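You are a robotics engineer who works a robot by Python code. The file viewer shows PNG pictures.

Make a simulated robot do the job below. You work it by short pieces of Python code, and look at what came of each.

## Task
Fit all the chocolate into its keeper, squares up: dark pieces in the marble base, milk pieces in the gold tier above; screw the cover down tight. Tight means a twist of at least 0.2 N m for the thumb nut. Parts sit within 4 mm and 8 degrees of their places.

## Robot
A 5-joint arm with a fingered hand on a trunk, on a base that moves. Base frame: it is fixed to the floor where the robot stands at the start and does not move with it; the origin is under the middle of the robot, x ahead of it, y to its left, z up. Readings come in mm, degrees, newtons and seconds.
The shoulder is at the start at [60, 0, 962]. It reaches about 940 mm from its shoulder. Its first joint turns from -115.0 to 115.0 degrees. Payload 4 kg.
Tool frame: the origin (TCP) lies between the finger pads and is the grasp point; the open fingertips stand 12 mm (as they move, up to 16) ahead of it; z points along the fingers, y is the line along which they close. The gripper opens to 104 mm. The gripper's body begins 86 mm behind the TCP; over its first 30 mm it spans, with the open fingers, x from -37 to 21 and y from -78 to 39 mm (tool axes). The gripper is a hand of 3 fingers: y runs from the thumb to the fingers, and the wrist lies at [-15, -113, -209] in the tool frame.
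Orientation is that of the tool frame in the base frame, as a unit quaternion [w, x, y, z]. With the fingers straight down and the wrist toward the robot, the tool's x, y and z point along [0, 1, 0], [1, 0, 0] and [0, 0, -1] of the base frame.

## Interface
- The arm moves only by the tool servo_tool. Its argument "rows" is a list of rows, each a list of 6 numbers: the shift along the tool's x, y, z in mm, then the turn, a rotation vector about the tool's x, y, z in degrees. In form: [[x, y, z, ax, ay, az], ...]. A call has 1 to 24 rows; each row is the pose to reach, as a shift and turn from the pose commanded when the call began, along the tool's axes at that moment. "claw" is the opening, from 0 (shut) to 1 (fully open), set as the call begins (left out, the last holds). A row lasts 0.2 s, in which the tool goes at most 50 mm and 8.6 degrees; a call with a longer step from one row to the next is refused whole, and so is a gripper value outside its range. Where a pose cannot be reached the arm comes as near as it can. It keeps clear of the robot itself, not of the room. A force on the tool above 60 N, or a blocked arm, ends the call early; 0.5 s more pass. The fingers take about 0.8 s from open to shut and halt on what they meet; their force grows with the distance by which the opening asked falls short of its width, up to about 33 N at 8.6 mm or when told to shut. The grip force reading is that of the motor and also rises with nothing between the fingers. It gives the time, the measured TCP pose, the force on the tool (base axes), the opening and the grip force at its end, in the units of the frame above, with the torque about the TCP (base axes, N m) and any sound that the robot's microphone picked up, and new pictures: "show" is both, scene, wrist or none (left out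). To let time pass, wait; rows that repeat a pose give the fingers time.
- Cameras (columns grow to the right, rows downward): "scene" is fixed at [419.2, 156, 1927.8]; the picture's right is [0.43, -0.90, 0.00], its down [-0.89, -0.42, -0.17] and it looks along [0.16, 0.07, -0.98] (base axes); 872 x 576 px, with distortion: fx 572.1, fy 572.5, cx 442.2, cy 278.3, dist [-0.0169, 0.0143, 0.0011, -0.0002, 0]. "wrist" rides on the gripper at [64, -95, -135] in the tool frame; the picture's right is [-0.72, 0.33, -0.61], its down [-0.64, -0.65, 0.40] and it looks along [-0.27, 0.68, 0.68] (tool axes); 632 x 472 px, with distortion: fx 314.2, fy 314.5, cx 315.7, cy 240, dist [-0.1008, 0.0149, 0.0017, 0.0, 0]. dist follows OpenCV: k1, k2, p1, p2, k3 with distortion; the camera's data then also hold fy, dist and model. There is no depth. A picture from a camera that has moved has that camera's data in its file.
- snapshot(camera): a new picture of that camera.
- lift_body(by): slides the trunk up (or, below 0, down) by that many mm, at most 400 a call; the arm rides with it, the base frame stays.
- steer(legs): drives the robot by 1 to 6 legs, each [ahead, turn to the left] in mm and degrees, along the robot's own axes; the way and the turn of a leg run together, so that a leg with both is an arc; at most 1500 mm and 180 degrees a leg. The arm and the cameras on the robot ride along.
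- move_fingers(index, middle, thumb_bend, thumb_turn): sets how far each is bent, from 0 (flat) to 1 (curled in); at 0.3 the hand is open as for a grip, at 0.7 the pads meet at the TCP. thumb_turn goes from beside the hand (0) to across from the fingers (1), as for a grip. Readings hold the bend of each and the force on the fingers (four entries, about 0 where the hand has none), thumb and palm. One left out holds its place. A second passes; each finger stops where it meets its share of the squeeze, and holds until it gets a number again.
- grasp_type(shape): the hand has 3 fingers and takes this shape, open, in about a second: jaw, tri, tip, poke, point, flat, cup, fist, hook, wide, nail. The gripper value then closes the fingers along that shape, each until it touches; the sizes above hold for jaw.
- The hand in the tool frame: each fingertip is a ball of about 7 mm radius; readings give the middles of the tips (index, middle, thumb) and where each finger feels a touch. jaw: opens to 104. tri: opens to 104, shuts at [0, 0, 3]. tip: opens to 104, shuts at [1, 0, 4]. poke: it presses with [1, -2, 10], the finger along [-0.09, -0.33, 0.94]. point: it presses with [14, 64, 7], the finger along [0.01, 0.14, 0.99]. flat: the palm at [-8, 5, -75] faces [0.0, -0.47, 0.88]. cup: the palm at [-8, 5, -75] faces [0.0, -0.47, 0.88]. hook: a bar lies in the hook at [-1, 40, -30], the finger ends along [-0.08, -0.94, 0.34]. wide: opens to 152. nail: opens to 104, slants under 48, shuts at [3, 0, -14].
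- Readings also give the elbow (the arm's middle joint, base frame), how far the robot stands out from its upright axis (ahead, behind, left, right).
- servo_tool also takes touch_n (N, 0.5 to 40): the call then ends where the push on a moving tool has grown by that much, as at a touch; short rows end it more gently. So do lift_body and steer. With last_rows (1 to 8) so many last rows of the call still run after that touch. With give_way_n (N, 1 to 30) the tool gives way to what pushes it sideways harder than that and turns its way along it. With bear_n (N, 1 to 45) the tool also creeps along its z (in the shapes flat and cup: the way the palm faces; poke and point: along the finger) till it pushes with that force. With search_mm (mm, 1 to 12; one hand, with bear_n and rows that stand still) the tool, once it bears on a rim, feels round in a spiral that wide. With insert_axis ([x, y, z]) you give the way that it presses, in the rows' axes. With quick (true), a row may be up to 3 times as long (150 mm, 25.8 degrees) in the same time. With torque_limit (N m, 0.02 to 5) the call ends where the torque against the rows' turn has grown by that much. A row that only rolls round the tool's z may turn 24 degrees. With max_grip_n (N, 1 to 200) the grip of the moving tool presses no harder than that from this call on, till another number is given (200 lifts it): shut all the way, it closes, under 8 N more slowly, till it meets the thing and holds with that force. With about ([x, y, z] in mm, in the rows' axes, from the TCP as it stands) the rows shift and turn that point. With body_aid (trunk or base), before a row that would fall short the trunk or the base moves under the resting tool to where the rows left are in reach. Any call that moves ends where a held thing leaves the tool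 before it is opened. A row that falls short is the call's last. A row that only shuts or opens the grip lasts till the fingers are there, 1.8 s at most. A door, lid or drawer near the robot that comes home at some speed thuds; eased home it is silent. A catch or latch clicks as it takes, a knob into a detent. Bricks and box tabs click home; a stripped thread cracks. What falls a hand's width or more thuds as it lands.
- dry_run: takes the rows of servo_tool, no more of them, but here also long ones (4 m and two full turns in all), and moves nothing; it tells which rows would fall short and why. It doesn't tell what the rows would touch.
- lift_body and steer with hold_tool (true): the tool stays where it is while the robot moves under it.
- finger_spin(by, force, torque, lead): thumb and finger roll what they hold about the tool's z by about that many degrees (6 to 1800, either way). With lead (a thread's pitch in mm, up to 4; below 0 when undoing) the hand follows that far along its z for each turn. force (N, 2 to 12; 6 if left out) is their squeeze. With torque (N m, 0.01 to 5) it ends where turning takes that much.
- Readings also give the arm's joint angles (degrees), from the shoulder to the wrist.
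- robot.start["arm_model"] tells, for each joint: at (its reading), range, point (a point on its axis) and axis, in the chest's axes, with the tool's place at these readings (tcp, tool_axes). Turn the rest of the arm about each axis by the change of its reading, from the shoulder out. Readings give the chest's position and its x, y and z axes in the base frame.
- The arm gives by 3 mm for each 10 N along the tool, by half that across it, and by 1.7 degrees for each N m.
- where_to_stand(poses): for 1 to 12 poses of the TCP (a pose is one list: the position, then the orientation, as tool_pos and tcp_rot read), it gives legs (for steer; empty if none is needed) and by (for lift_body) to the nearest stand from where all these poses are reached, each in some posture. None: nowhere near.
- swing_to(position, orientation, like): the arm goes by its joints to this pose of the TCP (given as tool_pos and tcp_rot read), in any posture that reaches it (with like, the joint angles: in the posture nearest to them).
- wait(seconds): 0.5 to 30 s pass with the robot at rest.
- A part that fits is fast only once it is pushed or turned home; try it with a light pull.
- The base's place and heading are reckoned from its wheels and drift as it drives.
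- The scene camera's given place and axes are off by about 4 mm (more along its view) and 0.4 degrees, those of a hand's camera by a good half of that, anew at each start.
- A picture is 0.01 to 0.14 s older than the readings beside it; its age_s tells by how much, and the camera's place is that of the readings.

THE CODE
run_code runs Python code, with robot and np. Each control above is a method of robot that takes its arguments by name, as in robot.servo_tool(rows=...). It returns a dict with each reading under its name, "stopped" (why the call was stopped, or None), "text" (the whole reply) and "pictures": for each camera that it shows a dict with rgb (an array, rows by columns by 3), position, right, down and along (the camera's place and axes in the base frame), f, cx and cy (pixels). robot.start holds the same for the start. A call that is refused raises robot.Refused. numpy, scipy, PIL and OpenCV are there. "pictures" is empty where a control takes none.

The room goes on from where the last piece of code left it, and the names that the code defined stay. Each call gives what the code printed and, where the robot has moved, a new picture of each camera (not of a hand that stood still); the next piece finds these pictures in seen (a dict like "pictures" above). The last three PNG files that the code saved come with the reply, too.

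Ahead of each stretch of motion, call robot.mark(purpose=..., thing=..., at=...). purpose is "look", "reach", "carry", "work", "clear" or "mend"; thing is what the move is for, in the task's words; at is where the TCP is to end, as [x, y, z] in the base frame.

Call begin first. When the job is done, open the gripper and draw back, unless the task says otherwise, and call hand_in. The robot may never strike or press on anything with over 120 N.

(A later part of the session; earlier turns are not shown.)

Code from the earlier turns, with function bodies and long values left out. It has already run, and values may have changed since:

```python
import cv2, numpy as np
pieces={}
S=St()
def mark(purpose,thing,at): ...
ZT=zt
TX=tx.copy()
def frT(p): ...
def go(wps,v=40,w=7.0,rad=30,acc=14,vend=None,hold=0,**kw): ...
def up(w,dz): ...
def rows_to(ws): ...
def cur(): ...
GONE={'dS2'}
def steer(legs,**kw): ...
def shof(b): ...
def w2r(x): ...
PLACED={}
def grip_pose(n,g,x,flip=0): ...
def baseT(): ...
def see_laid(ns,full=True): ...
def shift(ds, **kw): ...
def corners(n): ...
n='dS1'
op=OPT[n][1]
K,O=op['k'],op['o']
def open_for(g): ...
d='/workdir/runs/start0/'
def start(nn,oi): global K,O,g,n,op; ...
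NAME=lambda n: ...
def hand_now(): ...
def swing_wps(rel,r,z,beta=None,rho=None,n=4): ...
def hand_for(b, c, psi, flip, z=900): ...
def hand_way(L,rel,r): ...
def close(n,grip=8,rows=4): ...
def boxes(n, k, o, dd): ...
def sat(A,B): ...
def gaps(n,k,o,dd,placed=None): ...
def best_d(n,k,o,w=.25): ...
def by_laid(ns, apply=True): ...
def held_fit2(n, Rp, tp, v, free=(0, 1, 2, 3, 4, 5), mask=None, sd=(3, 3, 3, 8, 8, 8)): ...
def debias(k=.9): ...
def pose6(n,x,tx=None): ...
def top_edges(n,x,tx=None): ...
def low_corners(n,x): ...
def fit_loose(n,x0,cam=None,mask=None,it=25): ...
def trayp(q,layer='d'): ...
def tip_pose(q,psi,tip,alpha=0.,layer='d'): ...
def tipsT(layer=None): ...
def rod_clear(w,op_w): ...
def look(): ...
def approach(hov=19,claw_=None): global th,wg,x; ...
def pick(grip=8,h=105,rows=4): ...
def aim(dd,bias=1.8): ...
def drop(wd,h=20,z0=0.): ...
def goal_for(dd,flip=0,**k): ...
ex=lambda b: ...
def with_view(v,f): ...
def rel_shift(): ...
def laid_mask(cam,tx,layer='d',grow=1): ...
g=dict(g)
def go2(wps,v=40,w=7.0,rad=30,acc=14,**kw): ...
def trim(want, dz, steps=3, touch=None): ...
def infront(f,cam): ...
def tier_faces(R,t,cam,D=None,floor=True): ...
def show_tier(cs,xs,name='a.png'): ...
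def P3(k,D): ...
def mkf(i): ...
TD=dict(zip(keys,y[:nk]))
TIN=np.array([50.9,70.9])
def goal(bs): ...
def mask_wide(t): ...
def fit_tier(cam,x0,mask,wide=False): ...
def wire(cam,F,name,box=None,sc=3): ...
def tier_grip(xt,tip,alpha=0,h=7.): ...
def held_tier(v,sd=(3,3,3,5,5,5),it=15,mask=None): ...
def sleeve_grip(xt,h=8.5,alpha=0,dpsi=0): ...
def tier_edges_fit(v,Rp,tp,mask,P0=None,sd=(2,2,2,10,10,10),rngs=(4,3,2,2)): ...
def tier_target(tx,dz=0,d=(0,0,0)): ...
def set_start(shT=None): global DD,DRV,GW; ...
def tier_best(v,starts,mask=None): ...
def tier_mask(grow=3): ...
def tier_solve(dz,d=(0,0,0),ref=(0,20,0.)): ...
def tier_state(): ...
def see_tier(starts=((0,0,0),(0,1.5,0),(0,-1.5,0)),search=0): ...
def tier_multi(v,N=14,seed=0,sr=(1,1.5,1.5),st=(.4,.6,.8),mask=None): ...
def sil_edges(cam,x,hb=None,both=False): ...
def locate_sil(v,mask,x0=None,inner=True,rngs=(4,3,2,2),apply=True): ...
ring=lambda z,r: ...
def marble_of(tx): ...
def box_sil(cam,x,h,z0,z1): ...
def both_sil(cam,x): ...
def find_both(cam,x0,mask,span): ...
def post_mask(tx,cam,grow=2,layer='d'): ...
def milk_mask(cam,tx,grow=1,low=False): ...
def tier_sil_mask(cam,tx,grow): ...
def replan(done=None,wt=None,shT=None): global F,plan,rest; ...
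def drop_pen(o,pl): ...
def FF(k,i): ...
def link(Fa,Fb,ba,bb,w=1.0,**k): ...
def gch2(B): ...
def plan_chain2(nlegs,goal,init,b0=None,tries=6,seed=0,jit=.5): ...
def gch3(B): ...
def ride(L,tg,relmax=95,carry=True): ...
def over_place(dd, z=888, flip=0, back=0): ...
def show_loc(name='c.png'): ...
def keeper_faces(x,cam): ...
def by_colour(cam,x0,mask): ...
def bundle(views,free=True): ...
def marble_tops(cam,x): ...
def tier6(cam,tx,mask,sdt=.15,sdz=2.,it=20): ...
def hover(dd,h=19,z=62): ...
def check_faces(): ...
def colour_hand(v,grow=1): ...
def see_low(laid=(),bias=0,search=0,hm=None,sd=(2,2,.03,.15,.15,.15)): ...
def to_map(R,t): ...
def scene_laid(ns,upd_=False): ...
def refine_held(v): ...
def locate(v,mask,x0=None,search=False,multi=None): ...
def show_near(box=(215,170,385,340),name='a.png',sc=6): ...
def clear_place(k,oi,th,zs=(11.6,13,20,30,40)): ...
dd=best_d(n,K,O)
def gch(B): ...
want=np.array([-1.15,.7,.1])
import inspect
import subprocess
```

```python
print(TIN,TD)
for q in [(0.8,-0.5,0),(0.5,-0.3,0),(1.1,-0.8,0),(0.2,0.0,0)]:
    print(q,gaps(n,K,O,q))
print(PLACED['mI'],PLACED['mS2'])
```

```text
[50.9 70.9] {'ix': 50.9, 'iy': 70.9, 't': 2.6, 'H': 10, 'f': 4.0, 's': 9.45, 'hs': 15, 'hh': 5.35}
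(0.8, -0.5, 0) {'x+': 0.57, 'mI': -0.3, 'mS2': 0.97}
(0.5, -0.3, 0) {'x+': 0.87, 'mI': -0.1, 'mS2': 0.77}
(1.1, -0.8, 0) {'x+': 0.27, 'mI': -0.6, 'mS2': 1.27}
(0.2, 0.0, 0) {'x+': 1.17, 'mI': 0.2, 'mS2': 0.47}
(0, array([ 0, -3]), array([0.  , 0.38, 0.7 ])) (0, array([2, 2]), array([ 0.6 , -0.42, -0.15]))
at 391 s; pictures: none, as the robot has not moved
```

```python
shift([[-0.3,0.3,-0.3],[-0.45,0.5,-0.6]],touch_n=1.5)
see_low(['mI','mS2'],sd=(2,2,.03,.5,.5,2))
```

```text
shifted [0.3, 0.0, 0.1] [8.9, 8.9]  t 391.6
  held [ 0.02  0.01 -0.01  0.02  0.01  0.05] 4.10 [8.9, 8.9]
   starts [(0.398, [0.0, 0.1, 0.1, -0.2]), (0.504, [1.1, 0.0, -0.0, -0.2]), (0.396, [0.1, 0.1, 0.1, -0.2]), (0.393, [0.1, 0.0, 0.1, -0.2]), (0.396, [0.1, 0.1, 0.1, -0.2])]
  tier moved [ 0.48  0.29  0.04 -0.1 ] from colour [ 0.07  0.07  0.15 -0.25]
  est [-1.5   1.1   9.04] turn [-0.67 -0.24 -0.02] z 8.6..9.4
    mI [-0.2  -0.33 -2.07] sd [0.03 0.22] 3.8;    mS2 [-0.62  0.39 -0.5 ] sd [0.01 0.01] 3.9; mean [-0.44  0.36]
  tips [ 54.09 -22.87  16.48   3.4  -21.6   16.19]
at 392 s; pictures: scene, wrist, b.png, a.png
```

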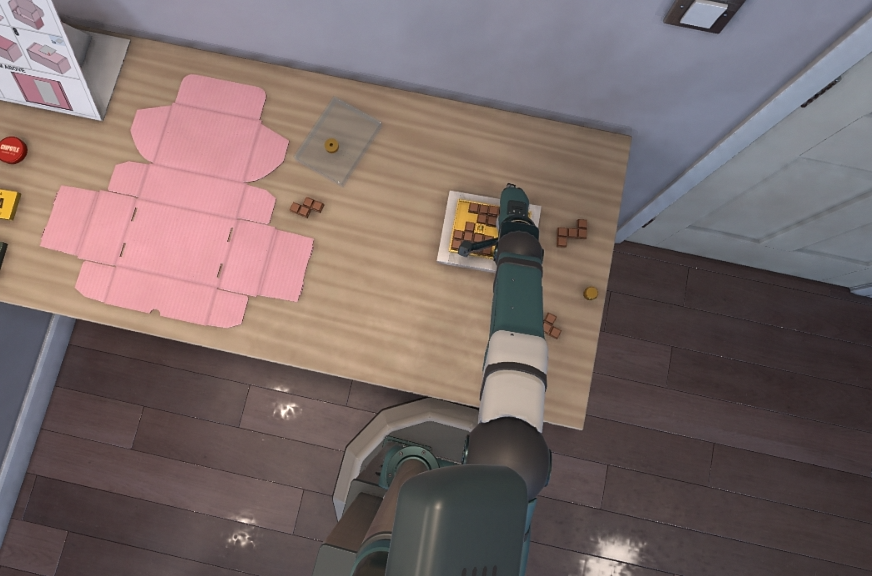

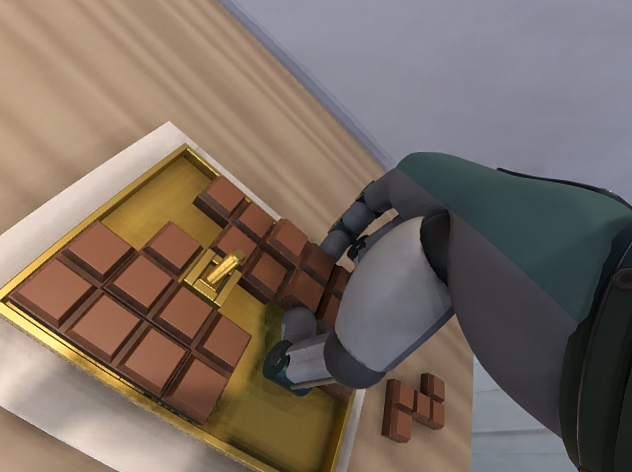

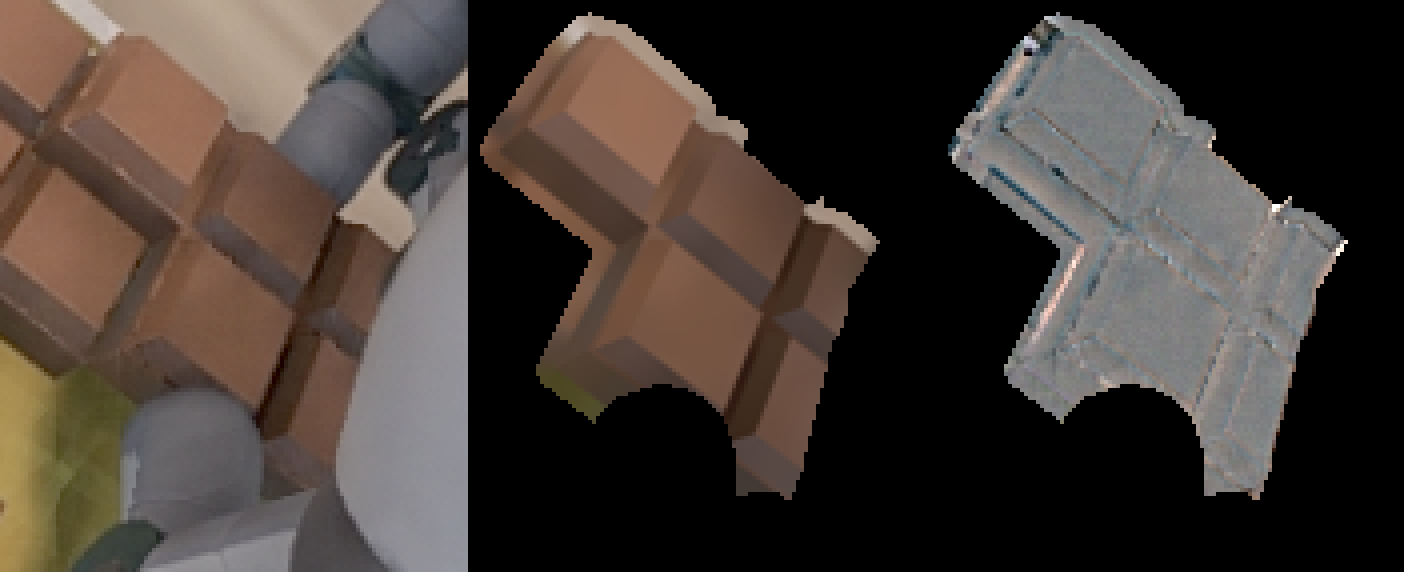

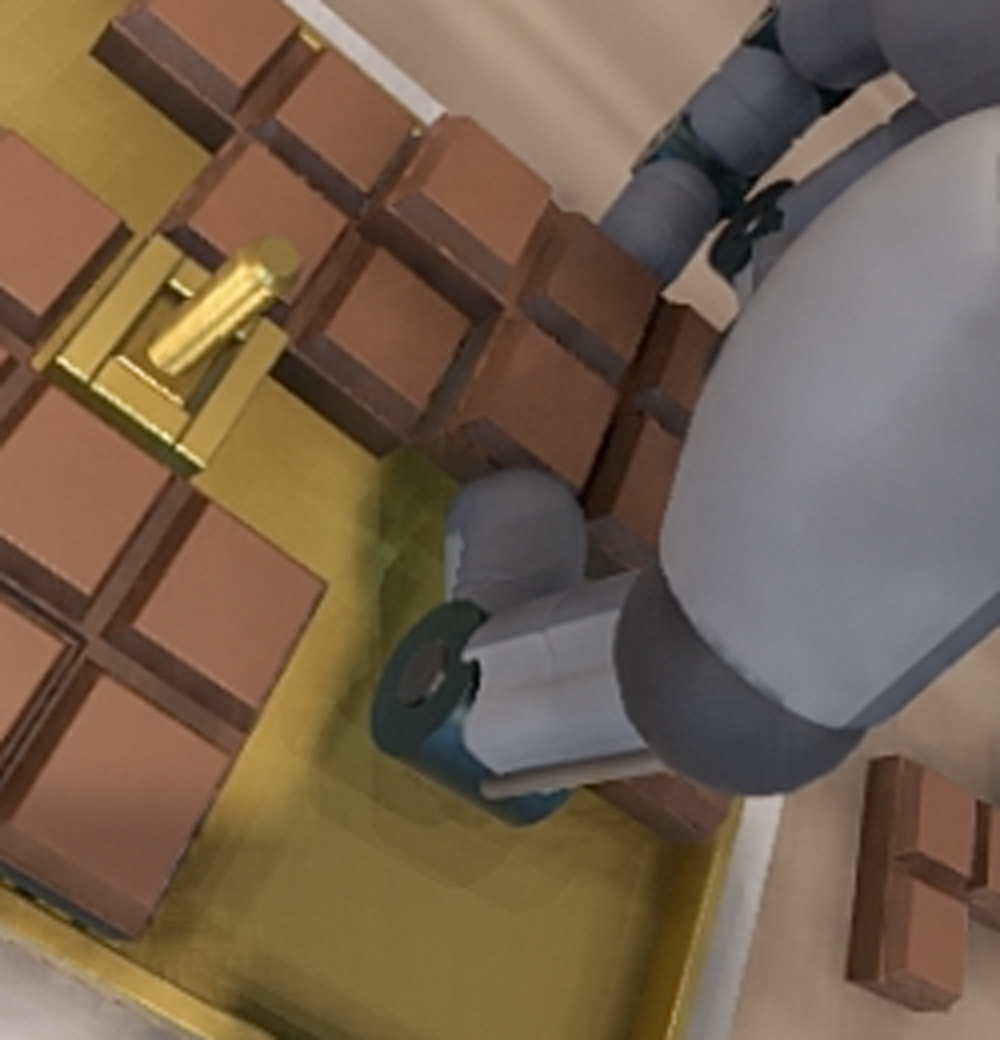

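```python
mark('clear',NAME(n),up(cur(),52)); drop(42,h=52); PLACED[n]=(K,O,dd); GONE.add(n); see_laid(['mP','mS2','mI'])
```

```text
t 394.3 p [740.2, 206.2, 888.3] az 19.4 b 37.7 rho 1.0 oop 0.01 F [0.4, -0.4, -0.2] w 42.3 ff 0.1 stop None base [99.4, 29.3, -75.3] ch [101.0, 28.3, 1041.9]
  tier moved [-1.24 -1.2  -0.05  0.  ] from colour [-0.34 -0.28 -0.1   0.34]
  mP flat [-0.96  0.7  -1.07] 5.01 free [-1.26  0.84 -1.05  0.75 -0.27 -0.31] 4.77 sd [0.01 0.01 0.03]
  mS2 flat [-0.04  0.26 -0.99] 4.35 free [ 0.    0.19 -0.99  0.18 -0.41 -0.84] 4.12 sd [0.01 0.   0.01]
  mI flat [ 0.38  0.4  -0.59] 4.50 free [-0.15  0.74  0.37  0.55  2.53 -0.82] 5.36 sd [0.05 0.12 0.33]
at 394 s; pictures: scene, wrist, b.png, a.png
```

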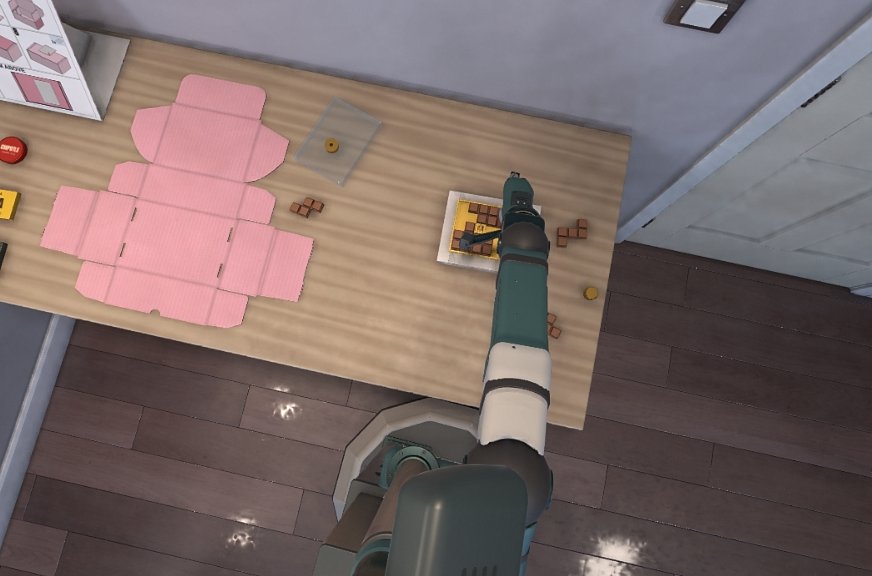

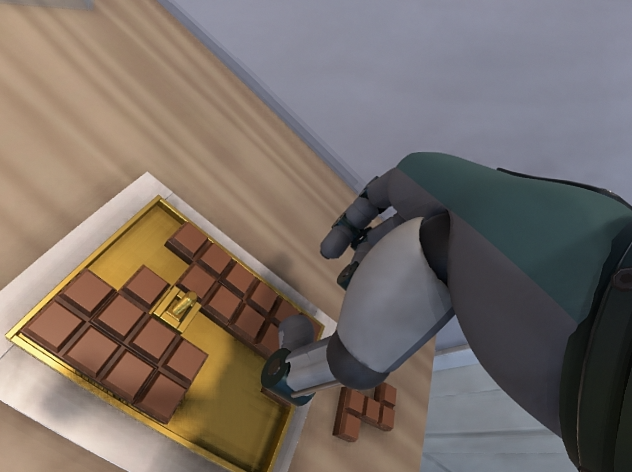

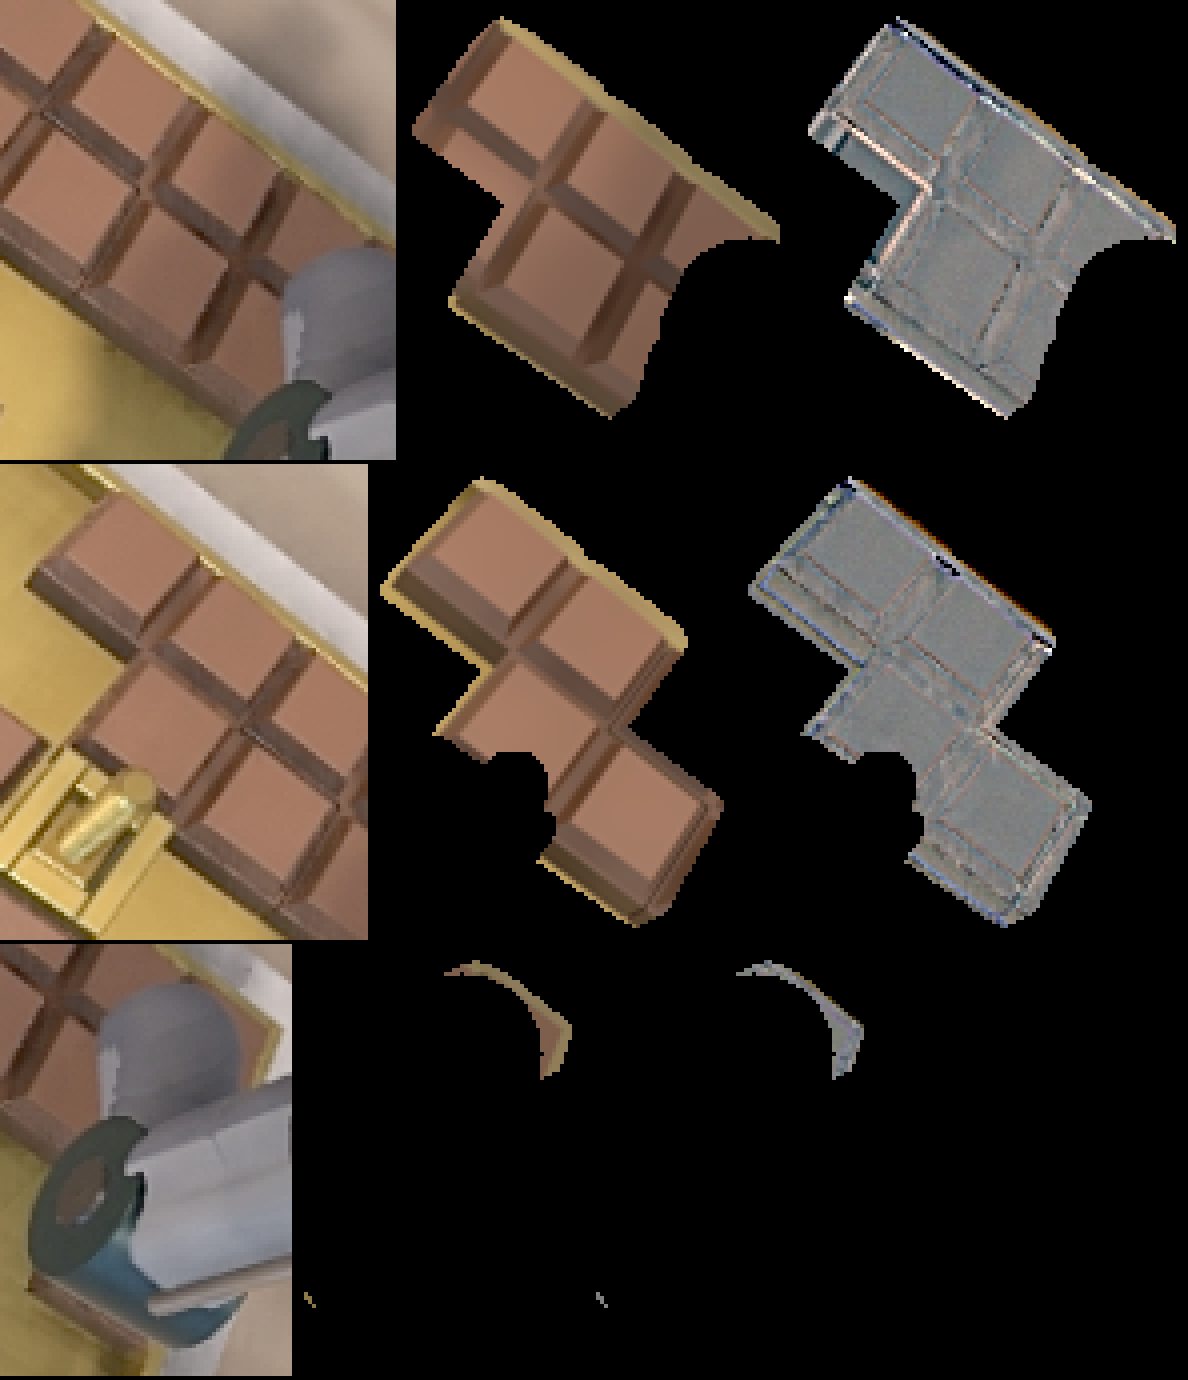

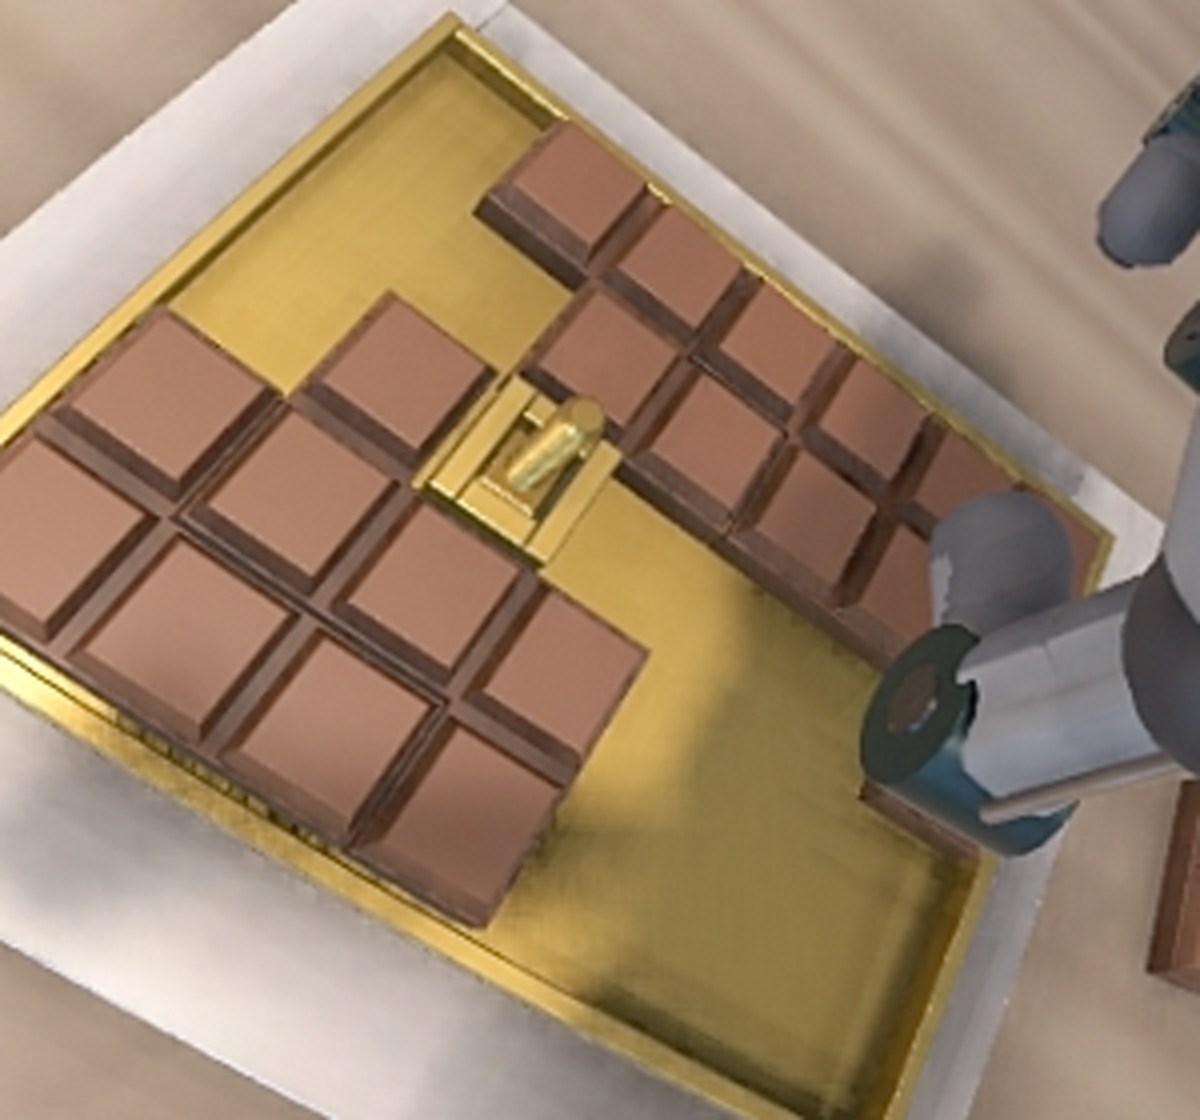

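```python
PLACED['mS2']=(*PLACED['mS2'][:2],np.array([.6,-.42,-.15])); PLACED['mI']=(*PLACED['mI'][:2],np.array([0,.38,.7])); PLACED['mP']=(*PLACED['mP'][:2],np.array([-.3,.05,-.2]))
start('mZ1',0); print({k:v for k,v in op.items() if k not in ('g',) and np.size(v)<8})
x=w2r(np.r_[pieces[n]['x'],ZT]); wg,th=grip_pose(n,g,x,op['f1']); print(x,wg,th,cur(),open_for(g)*103.5)
print(robot.dry_run(rows=rows_to([up(wg,80),up(wg,19),wg]))['text'][:600])
```

```text
mZ1 {'c': array([-20.,  20.]), 'dir': 0, 'w': 19.0, 'off': np.float64(0.0), 'kind': 'face'} 1 [0 0]
{'k': 1, 'o': array([0, 0]), 'f1': 0, 'f2': 0, 'dr': {'rim': np.float64(-77.63320227207207), 'mS1': np.float64(11.599999999999998), 'mS2': np.float64(-55.92818970441249), 'mI': np.float64(4.29999999999999), 'mL': np.float64(-30.658505512581968), 'mZ2': np.float64(11.599999999999998), 'mT': np.float64(-99.0), 'mP': np.float64(-65.25680403441157)}, 'ps2': 90.0, 'c2t': array([-20., -20.]), 'wt': 2.5}
[816.27  65.1   25.13 799.47] [792.06  70.59 793.6   39.47 -21.22] -13.304493109794008 [740.2  206.2  888.3   37.68   1.02] 31.0
every row is in reach
fingertips at the last pose, as now bent (base frame): [[816.0, 88.0, 807.0], [788.0, 72.0, 842.0], [763.0, 63.0, 808.0]]
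at 394 s; pictures: scene, wrist
```

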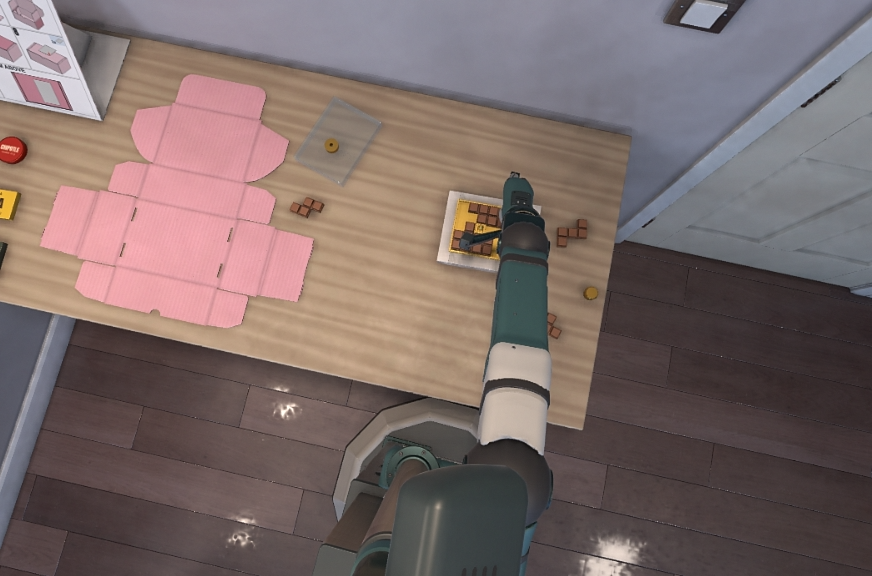

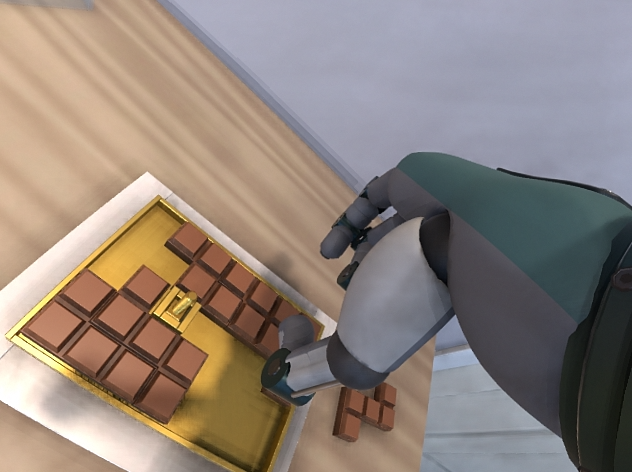

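```python
approach()
```

```text
t 396.2 p [792.0, 69.3, 812.2] az 8.2 b 39.3 rho -21.6 oop 0.13 F [0.1, 0.5, -0.6] w 31.5 ff 0.1 stop None base [99.4, 29.3, -75.3] ch [101.0, 28.3, 1041.9]
  seen mZ1 [0.32 1.08 0.4  1.63] res 3.4 tips [  2.6   18.07  25.01 -43.7   19.51  24.65]
[  0.37   2.14 -16.94   0.23  -0.02] -13.574206359235735
at 396 s; pictures: scene, wrist, b.png
```

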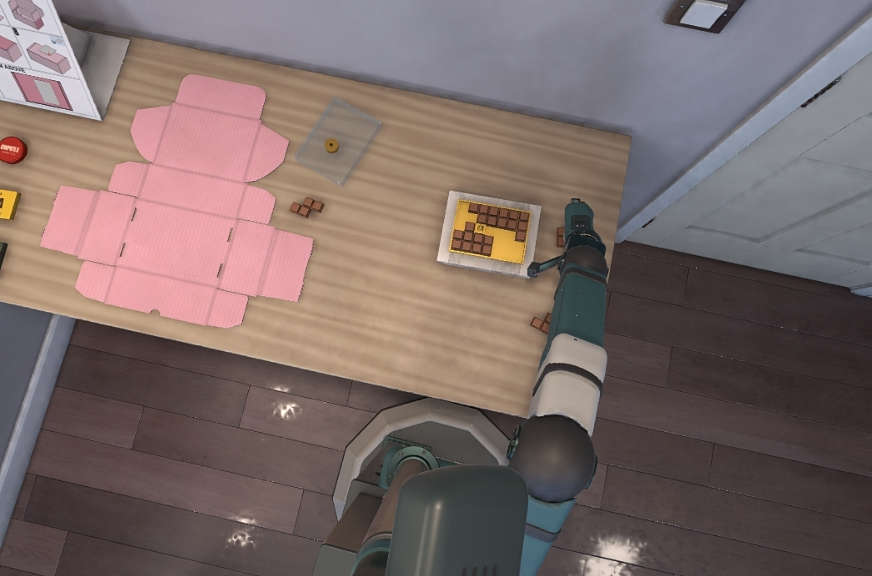

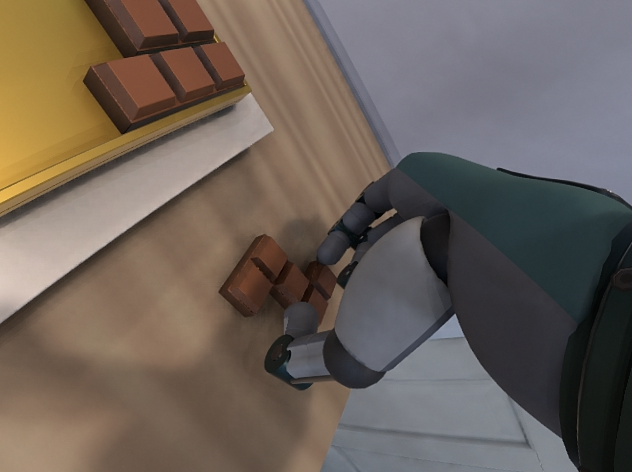

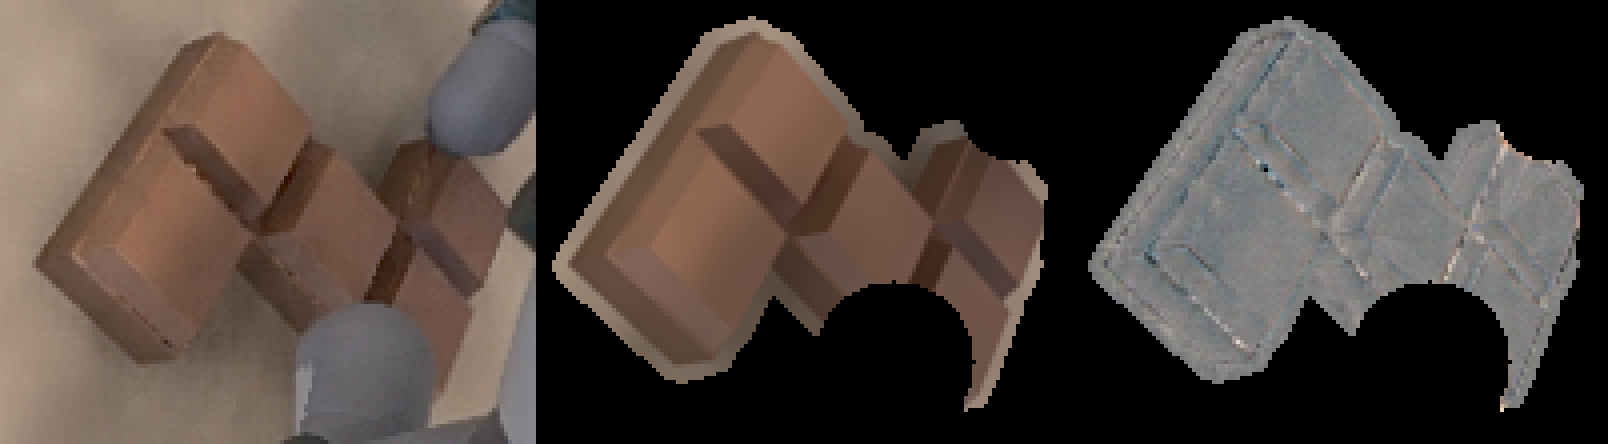

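```python
try: scene_laid(['mP','mI','mS2','mZ2','mL'])
except Exception as e: print('err',e)
print({k:PLACED[k][2] for k in PLACED if k[0]=='m'})
pick(9,h=96); refine_held(S.vheld)
```

```text
scene: tier [ 0.05  0.17 -0.06]
    mP [-0.29  0.23 -1.11] was [-0.3   0.05 -0.2 ] 6.2
    mI [ 0.   -0.43 -0.72] was [0.   0.38 0.7 ] 6.4
    mS2 [ 0.35 -0.45 -1.2 ] was [ 0.6  -0.42 -0.15] 6.0
    mZ2 [ 0.65  0.54 -0.5 ] was [ 0.45  0.85 -0.45] 5.8
    mL [ 0.96  0.08 -0.28] was [ 0.7  0.3 -0.3] 6.9
{'mI': array([0.  , 0.38, 0.7 ]), 'mS2': array([ 0.6 , -0.42, -0.15]), 'mZ2': array([ 0.45,  0.85, -0.45]), 'mL': array([ 0.7,  0.3, -0.3]), 'mP': array([-0.3 ,  0.05, -0.2 ])}
  touch at -0.9 [-0.7, -0.1, 1.1] [1.9, 0.0, 0.0, 0.0, 0.0, 0.0] [[6.1, 19.0, -6.9], None, None] stopped in row 11: the force o
  closed 400.9 14.5 8.7 [9.3, 0.1, 0.0, 0.0, 9.3, 0.1] [[0.6, 9.2, -9.6], None, [1.3, -10.0, -10.8]] [-0.94, -0.97, 2.99] None
  moved [-0.39  1.05  0.19 -0.99] tips [ -5.11  22.25   7.15 -35.22  22.05   9.  ]
t 402.8 p [791.1, 73.0, 889.2] az 8.5 b 39.3 rho -21.3 oop 0.11 F [0.5, -0.3, -0.1] w 14.4 ff 3.5 stop None base [99.4, 29.3, -75.3] ch [101.0, 28.3, 1041.9]
  held shift [ 0.25 -0.34  0.42  0.03 -0.07  1.72] res 3.5 tips [ -4.51  22.33   7.16 -35.63  22.86   8.3 ] [4.5, 4.5] [[1.8, 9.6, -12.1], None, [2.0, -11.2, -11.7]]
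  refine [-0.    0.03  0.23 -0.15 -0.19  0.04] 3.45
  refine [ 0.    0.01 -0.17 -0.    0.03  0.04] 3.44
  tips [ -4.57  22.39   7.13 -35.69  22.89   8.37]
at 403 s; pictures: scene, wrist, c.png, b.png
```

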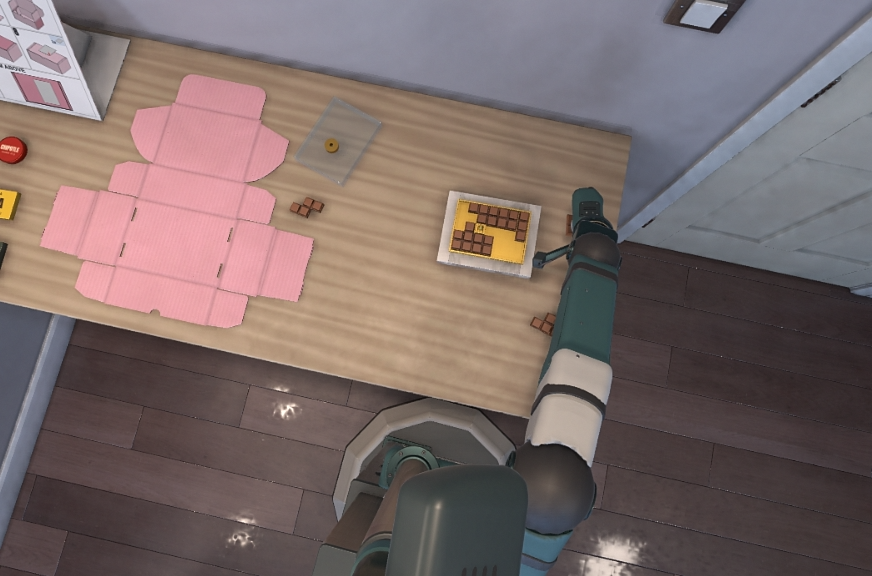

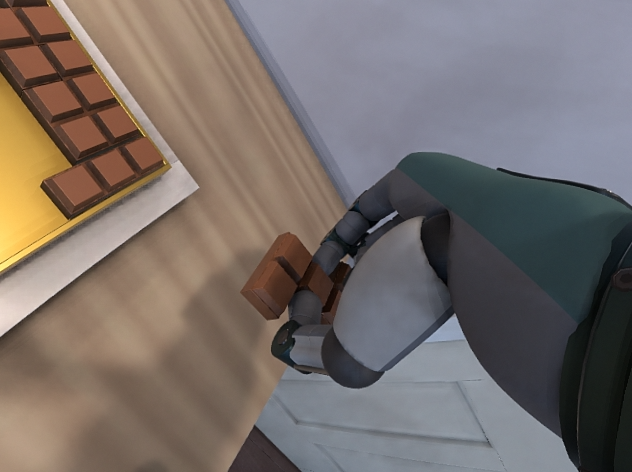

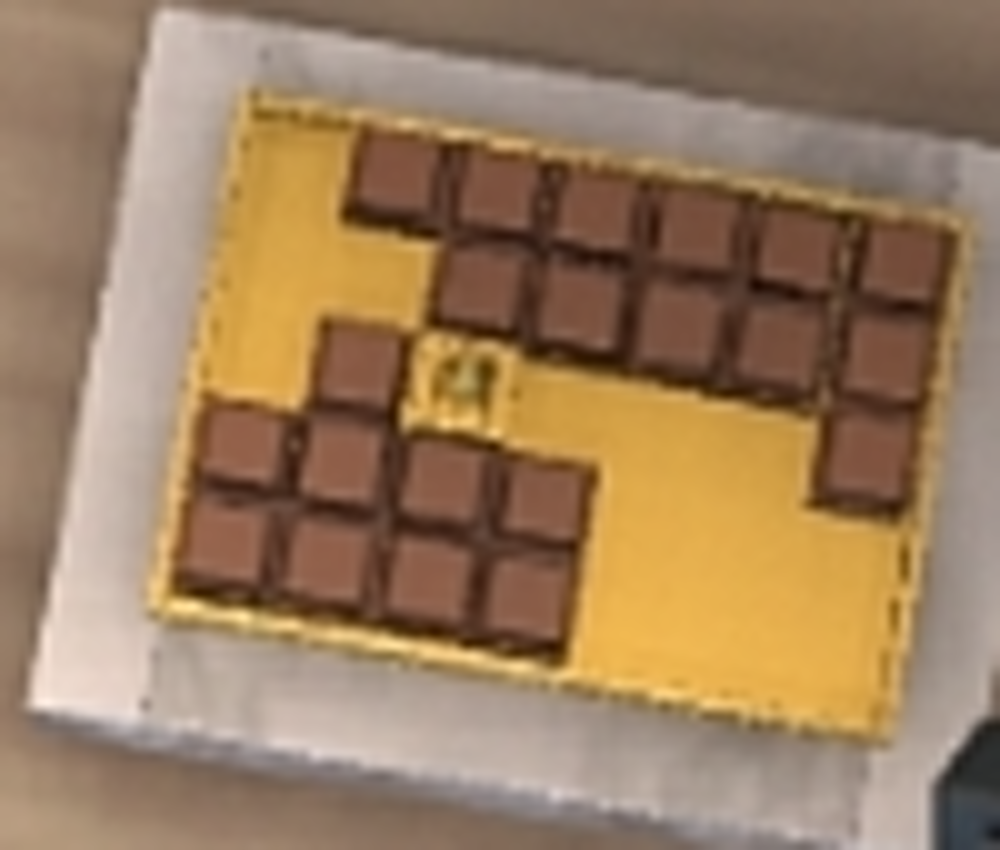

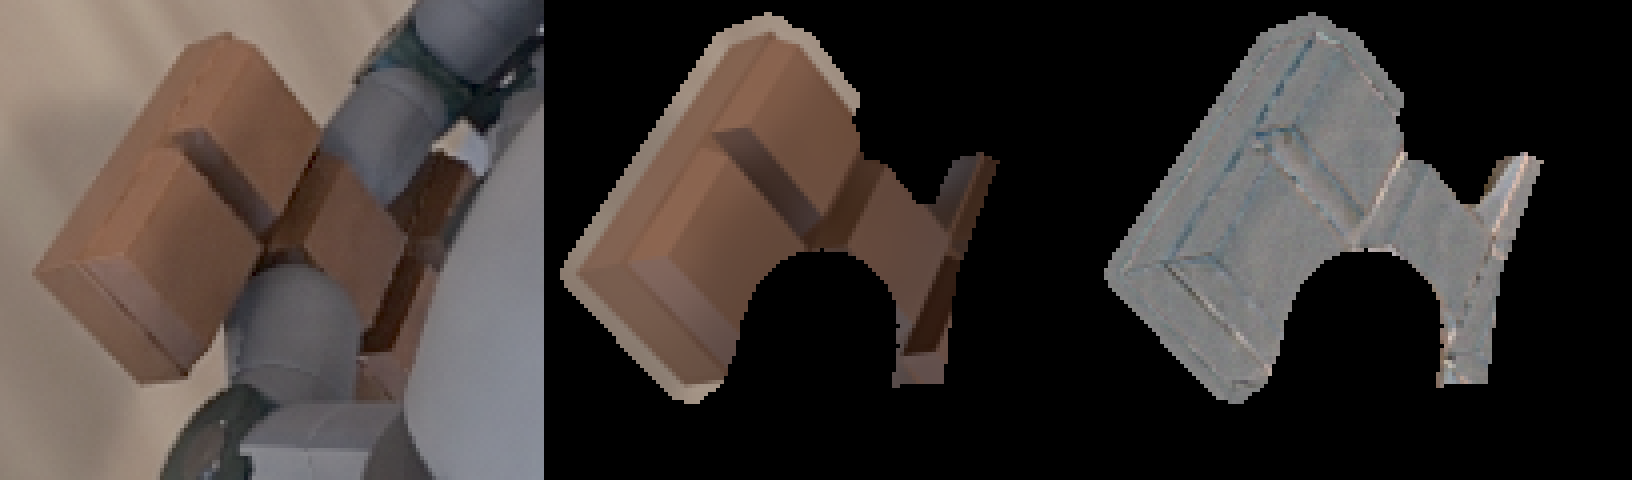

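```python
for k,v in dict(mP=(-.45,.2,-.8),mI=(-.1,-.3,-.4),mS2=(.3,-.45,-.7),mZ2=(.45,.7,-.45),mL=(.7,.2,-.3)).items(): PLACED[k]=(*PLACED[k][:2],np.array(v))
dd=best_d(n,K,O)
print(subprocess.run("cd %s; for f in goal_for FF link reach_res plan_chain2 ride swing_wps line_goal over_place; do grep -h -A9 \"^def $f(\" lib*.py | tail -10 | awk 'NR==1{print;next} /^def /{exit} {print}'; done"%d,shell=True,capture_output=True,text=True).stdout)
```

```text
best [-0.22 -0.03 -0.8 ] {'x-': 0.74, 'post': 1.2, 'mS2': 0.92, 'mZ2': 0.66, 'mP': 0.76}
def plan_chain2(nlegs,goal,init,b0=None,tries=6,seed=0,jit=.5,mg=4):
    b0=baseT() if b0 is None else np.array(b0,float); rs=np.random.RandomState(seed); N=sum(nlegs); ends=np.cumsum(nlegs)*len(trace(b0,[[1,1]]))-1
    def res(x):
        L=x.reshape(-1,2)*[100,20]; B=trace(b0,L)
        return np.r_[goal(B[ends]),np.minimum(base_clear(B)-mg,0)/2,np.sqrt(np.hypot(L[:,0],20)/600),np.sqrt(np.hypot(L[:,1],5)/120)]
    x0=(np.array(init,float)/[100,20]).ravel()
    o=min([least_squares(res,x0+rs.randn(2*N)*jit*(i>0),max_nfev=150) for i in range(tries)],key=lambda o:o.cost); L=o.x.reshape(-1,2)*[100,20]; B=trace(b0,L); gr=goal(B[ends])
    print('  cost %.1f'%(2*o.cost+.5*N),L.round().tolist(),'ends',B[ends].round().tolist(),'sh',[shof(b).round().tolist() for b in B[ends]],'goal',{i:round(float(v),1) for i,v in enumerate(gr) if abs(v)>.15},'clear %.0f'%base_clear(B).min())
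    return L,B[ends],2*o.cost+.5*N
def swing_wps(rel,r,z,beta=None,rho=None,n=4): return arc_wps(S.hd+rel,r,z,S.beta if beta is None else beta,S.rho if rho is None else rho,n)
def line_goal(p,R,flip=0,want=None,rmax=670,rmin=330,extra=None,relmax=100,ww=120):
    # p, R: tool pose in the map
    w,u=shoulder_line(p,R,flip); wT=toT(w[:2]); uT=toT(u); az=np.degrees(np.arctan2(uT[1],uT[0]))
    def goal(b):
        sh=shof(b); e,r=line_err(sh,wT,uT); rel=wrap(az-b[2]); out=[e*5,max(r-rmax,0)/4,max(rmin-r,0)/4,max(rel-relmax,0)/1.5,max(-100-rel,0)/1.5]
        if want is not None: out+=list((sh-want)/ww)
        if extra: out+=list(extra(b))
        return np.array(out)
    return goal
at 403 s; pictures: none, as the robot has not moved
```

```python
gl,tg=goal_for(dd,relmax=95)
FT=FF('mT',1); FS=FF('mS1',6)
def goal(B): return np.r_[gl(B[0]),link(*FT,B[0],B[1]),link(*FS,B[1],B[2])]
print(baseT())
res_=[]
for nl,init in [([2,3,1],[[158,-2],[715,82],[-310,-16],[-471,-81],[-200,-1],[-480,0]]),([2,2,1],[[158,-2],[715,82],[-715,-82],[-100,0],[-480,0]])]:
    res_.append(plan_chain2(nl,goal,init,mg=3,tries=4))
for L,E,c in res_: print([np.round(F(shof(b)),1).tolist() for F,b in [(FT[0],E[0]),(FT[1],E[1]),(FS[0],E[1]),(FS[1],E[2])]])
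```

```text
[112.77  14.11 -91.88]
  cost 9.5 [[143.0, -3.0], [733.0, 83.0], [-347.0, -39.0], [-493.0, -58.0], [2.0, 53.0], [-570.0, -71.0]] ends [[503.0, -667.0, -12.0], [128.0, -27.0, -55.0], [137.0, 507.0, -127.0]] sh [[562.0, -679.0], [162.0, -76.0], [101.0, 459.0]] goal {} clear 3
  cost 9.0 [[157.0, -3.0], [723.0, 83.0], [-846.0, -97.0], [3.0, 53.0], [-569.0, -71.0]] ends [[502.0, -673.0, -12.0], [129.0, -26.0, -55.0], [137.0, 508.0, -126.0]] sh [[560.0, -685.0], [163.0, -75.0], [101.0, 459.0]] goal {} clear 3
[[6.9, 432.3, 83.3], [7.0, 497.0, 11.2], [-15.9, 614.1, 39.8], [-15.8, 672.1, -38.1]]
[[6.9, 438.0, 83.2], [6.9, 496.1, 11.1], [-16.0, 612.8, 39.7], [-15.9, 672.1, -38.1]]
at 403 s; pictures: none, as the robot has not moved
```

```python
L=res_[1][0][:2]
rel,r_=ride(L,tg); print(rel,r_,hand_now())
```

```text
ride (np.float64(0.23604065451418954), np.float64(90.0), np.int64(700))
  hand way [[810.0, -69.0], [807.0, -136.0], [802.0, -203.0], [804.0, -236.0], [805.0, -131.0], [754.0, -38.0]] max x 811 base clear 3
90.0 700 [134.5  678.34]
at 403 s; pictures: none, as the robot has not moved
```

```python
h=hand_now(); rel0=np.degrees(np.arctan2(h[1],h[0]-60)); r0=np.hypot(h[0]-60,h[1]); print(rel0,r0); hand_way(L,rel0,r0); print(tg)
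```

```text
83.73213547433004 682.4189193038517
  hand way [[786.0, -143.0], [781.0, -209.0], [776.0, -276.0], [784.0, -311.0], [825.0, -206.0], [808.0, -94.0]] max x 826 base clear 3
[729.31   3.62]
at 403 s; pictures: none, as the robot has not moved
```

```python
mark('carry',NAME(n),w2r(np.r_[frT(tg),0,850])[[0,1,3]].tolist() if False else np.r_[w2r(np.r_[frT(tg),0,850])[:2],850].tolist())
go(swing_wps(rel,r_,892,n=2),v=45,acc=12); steer(L); print(baseT(),S.r['finger forces'][0::4])
```

```text
t 404.2 p [793.4, 150.8, 892.2] az 14.9 b 39.4 rho -21.7 oop -0.08 F [-0.2, 0.3, -0.7] w 14.4 ff 4.2 stop None base [99.4, 29.3, -75.3] ch [101.1, 28.4, 1041.9]
t 409.8 p [677.1, 176.7, 891.8] az 95.4 b 39.4 rho -21.6 oop -0.15 F [-0.1, 0.5, -0.5] w 13.6 ff 4.1 stop None base [686.0, -527.8, 5.3] ch [684.3, -527.8, 1042.0]
[ 510.38 -686.89  -11.45] [3.7, 3.6]
at 410 s; pictures: scene, wrist
```

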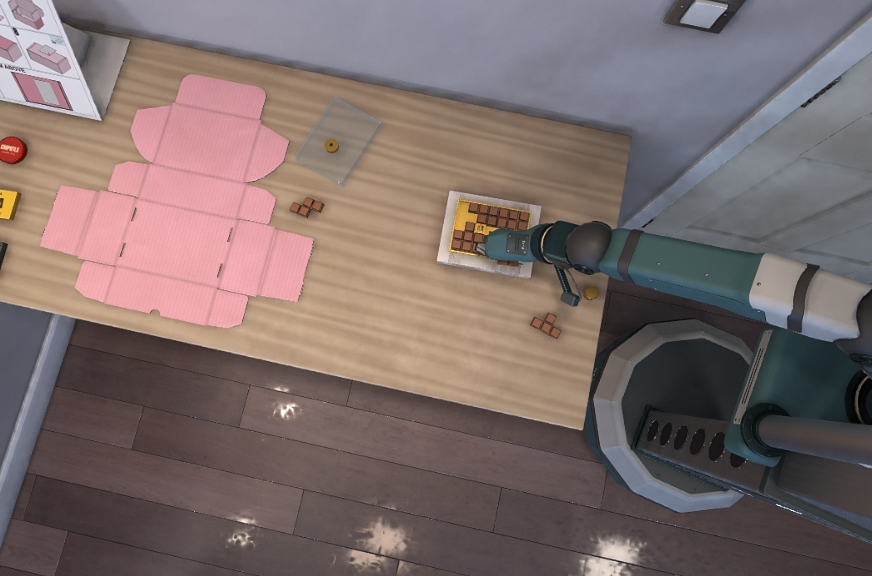

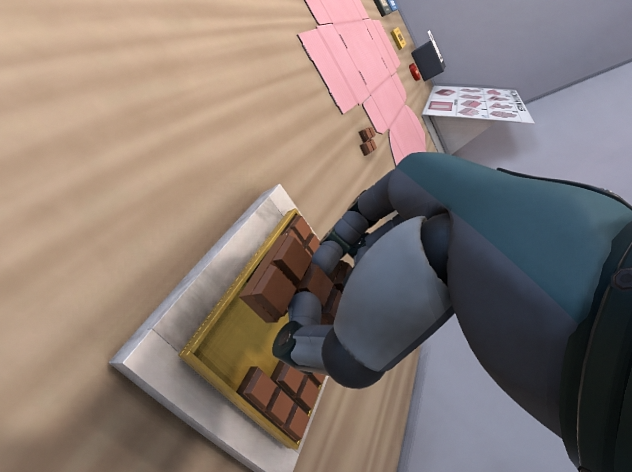

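```python
S.tx=np.r_[w2r(TX[:4]),TX[4:]]
see_low([],search=30,sd=(2,2,.03,.5,.5,2)); show_loc(); print(baseT())
```

```text
held [-0.37 -0.46 -0.01 -2.71  0.58 -1.62] 4.48 [3.7, 3.6]
  tier moved [ 5.27 -4.49  0.09 -0.41] from colour [ 0.41  0.29 -0.06 -0.96]
  est [-26.23  -7.51  62.37] turn [2.79 0.03 4.2 ] z 60.9..63.8
  tips [-49.27 -12.95  69.54 -46.19 -43.32  70.59]
[ 505.52 -680.68  -11.54]
at 410 s; pictures: b.png, a.png, c.png
```

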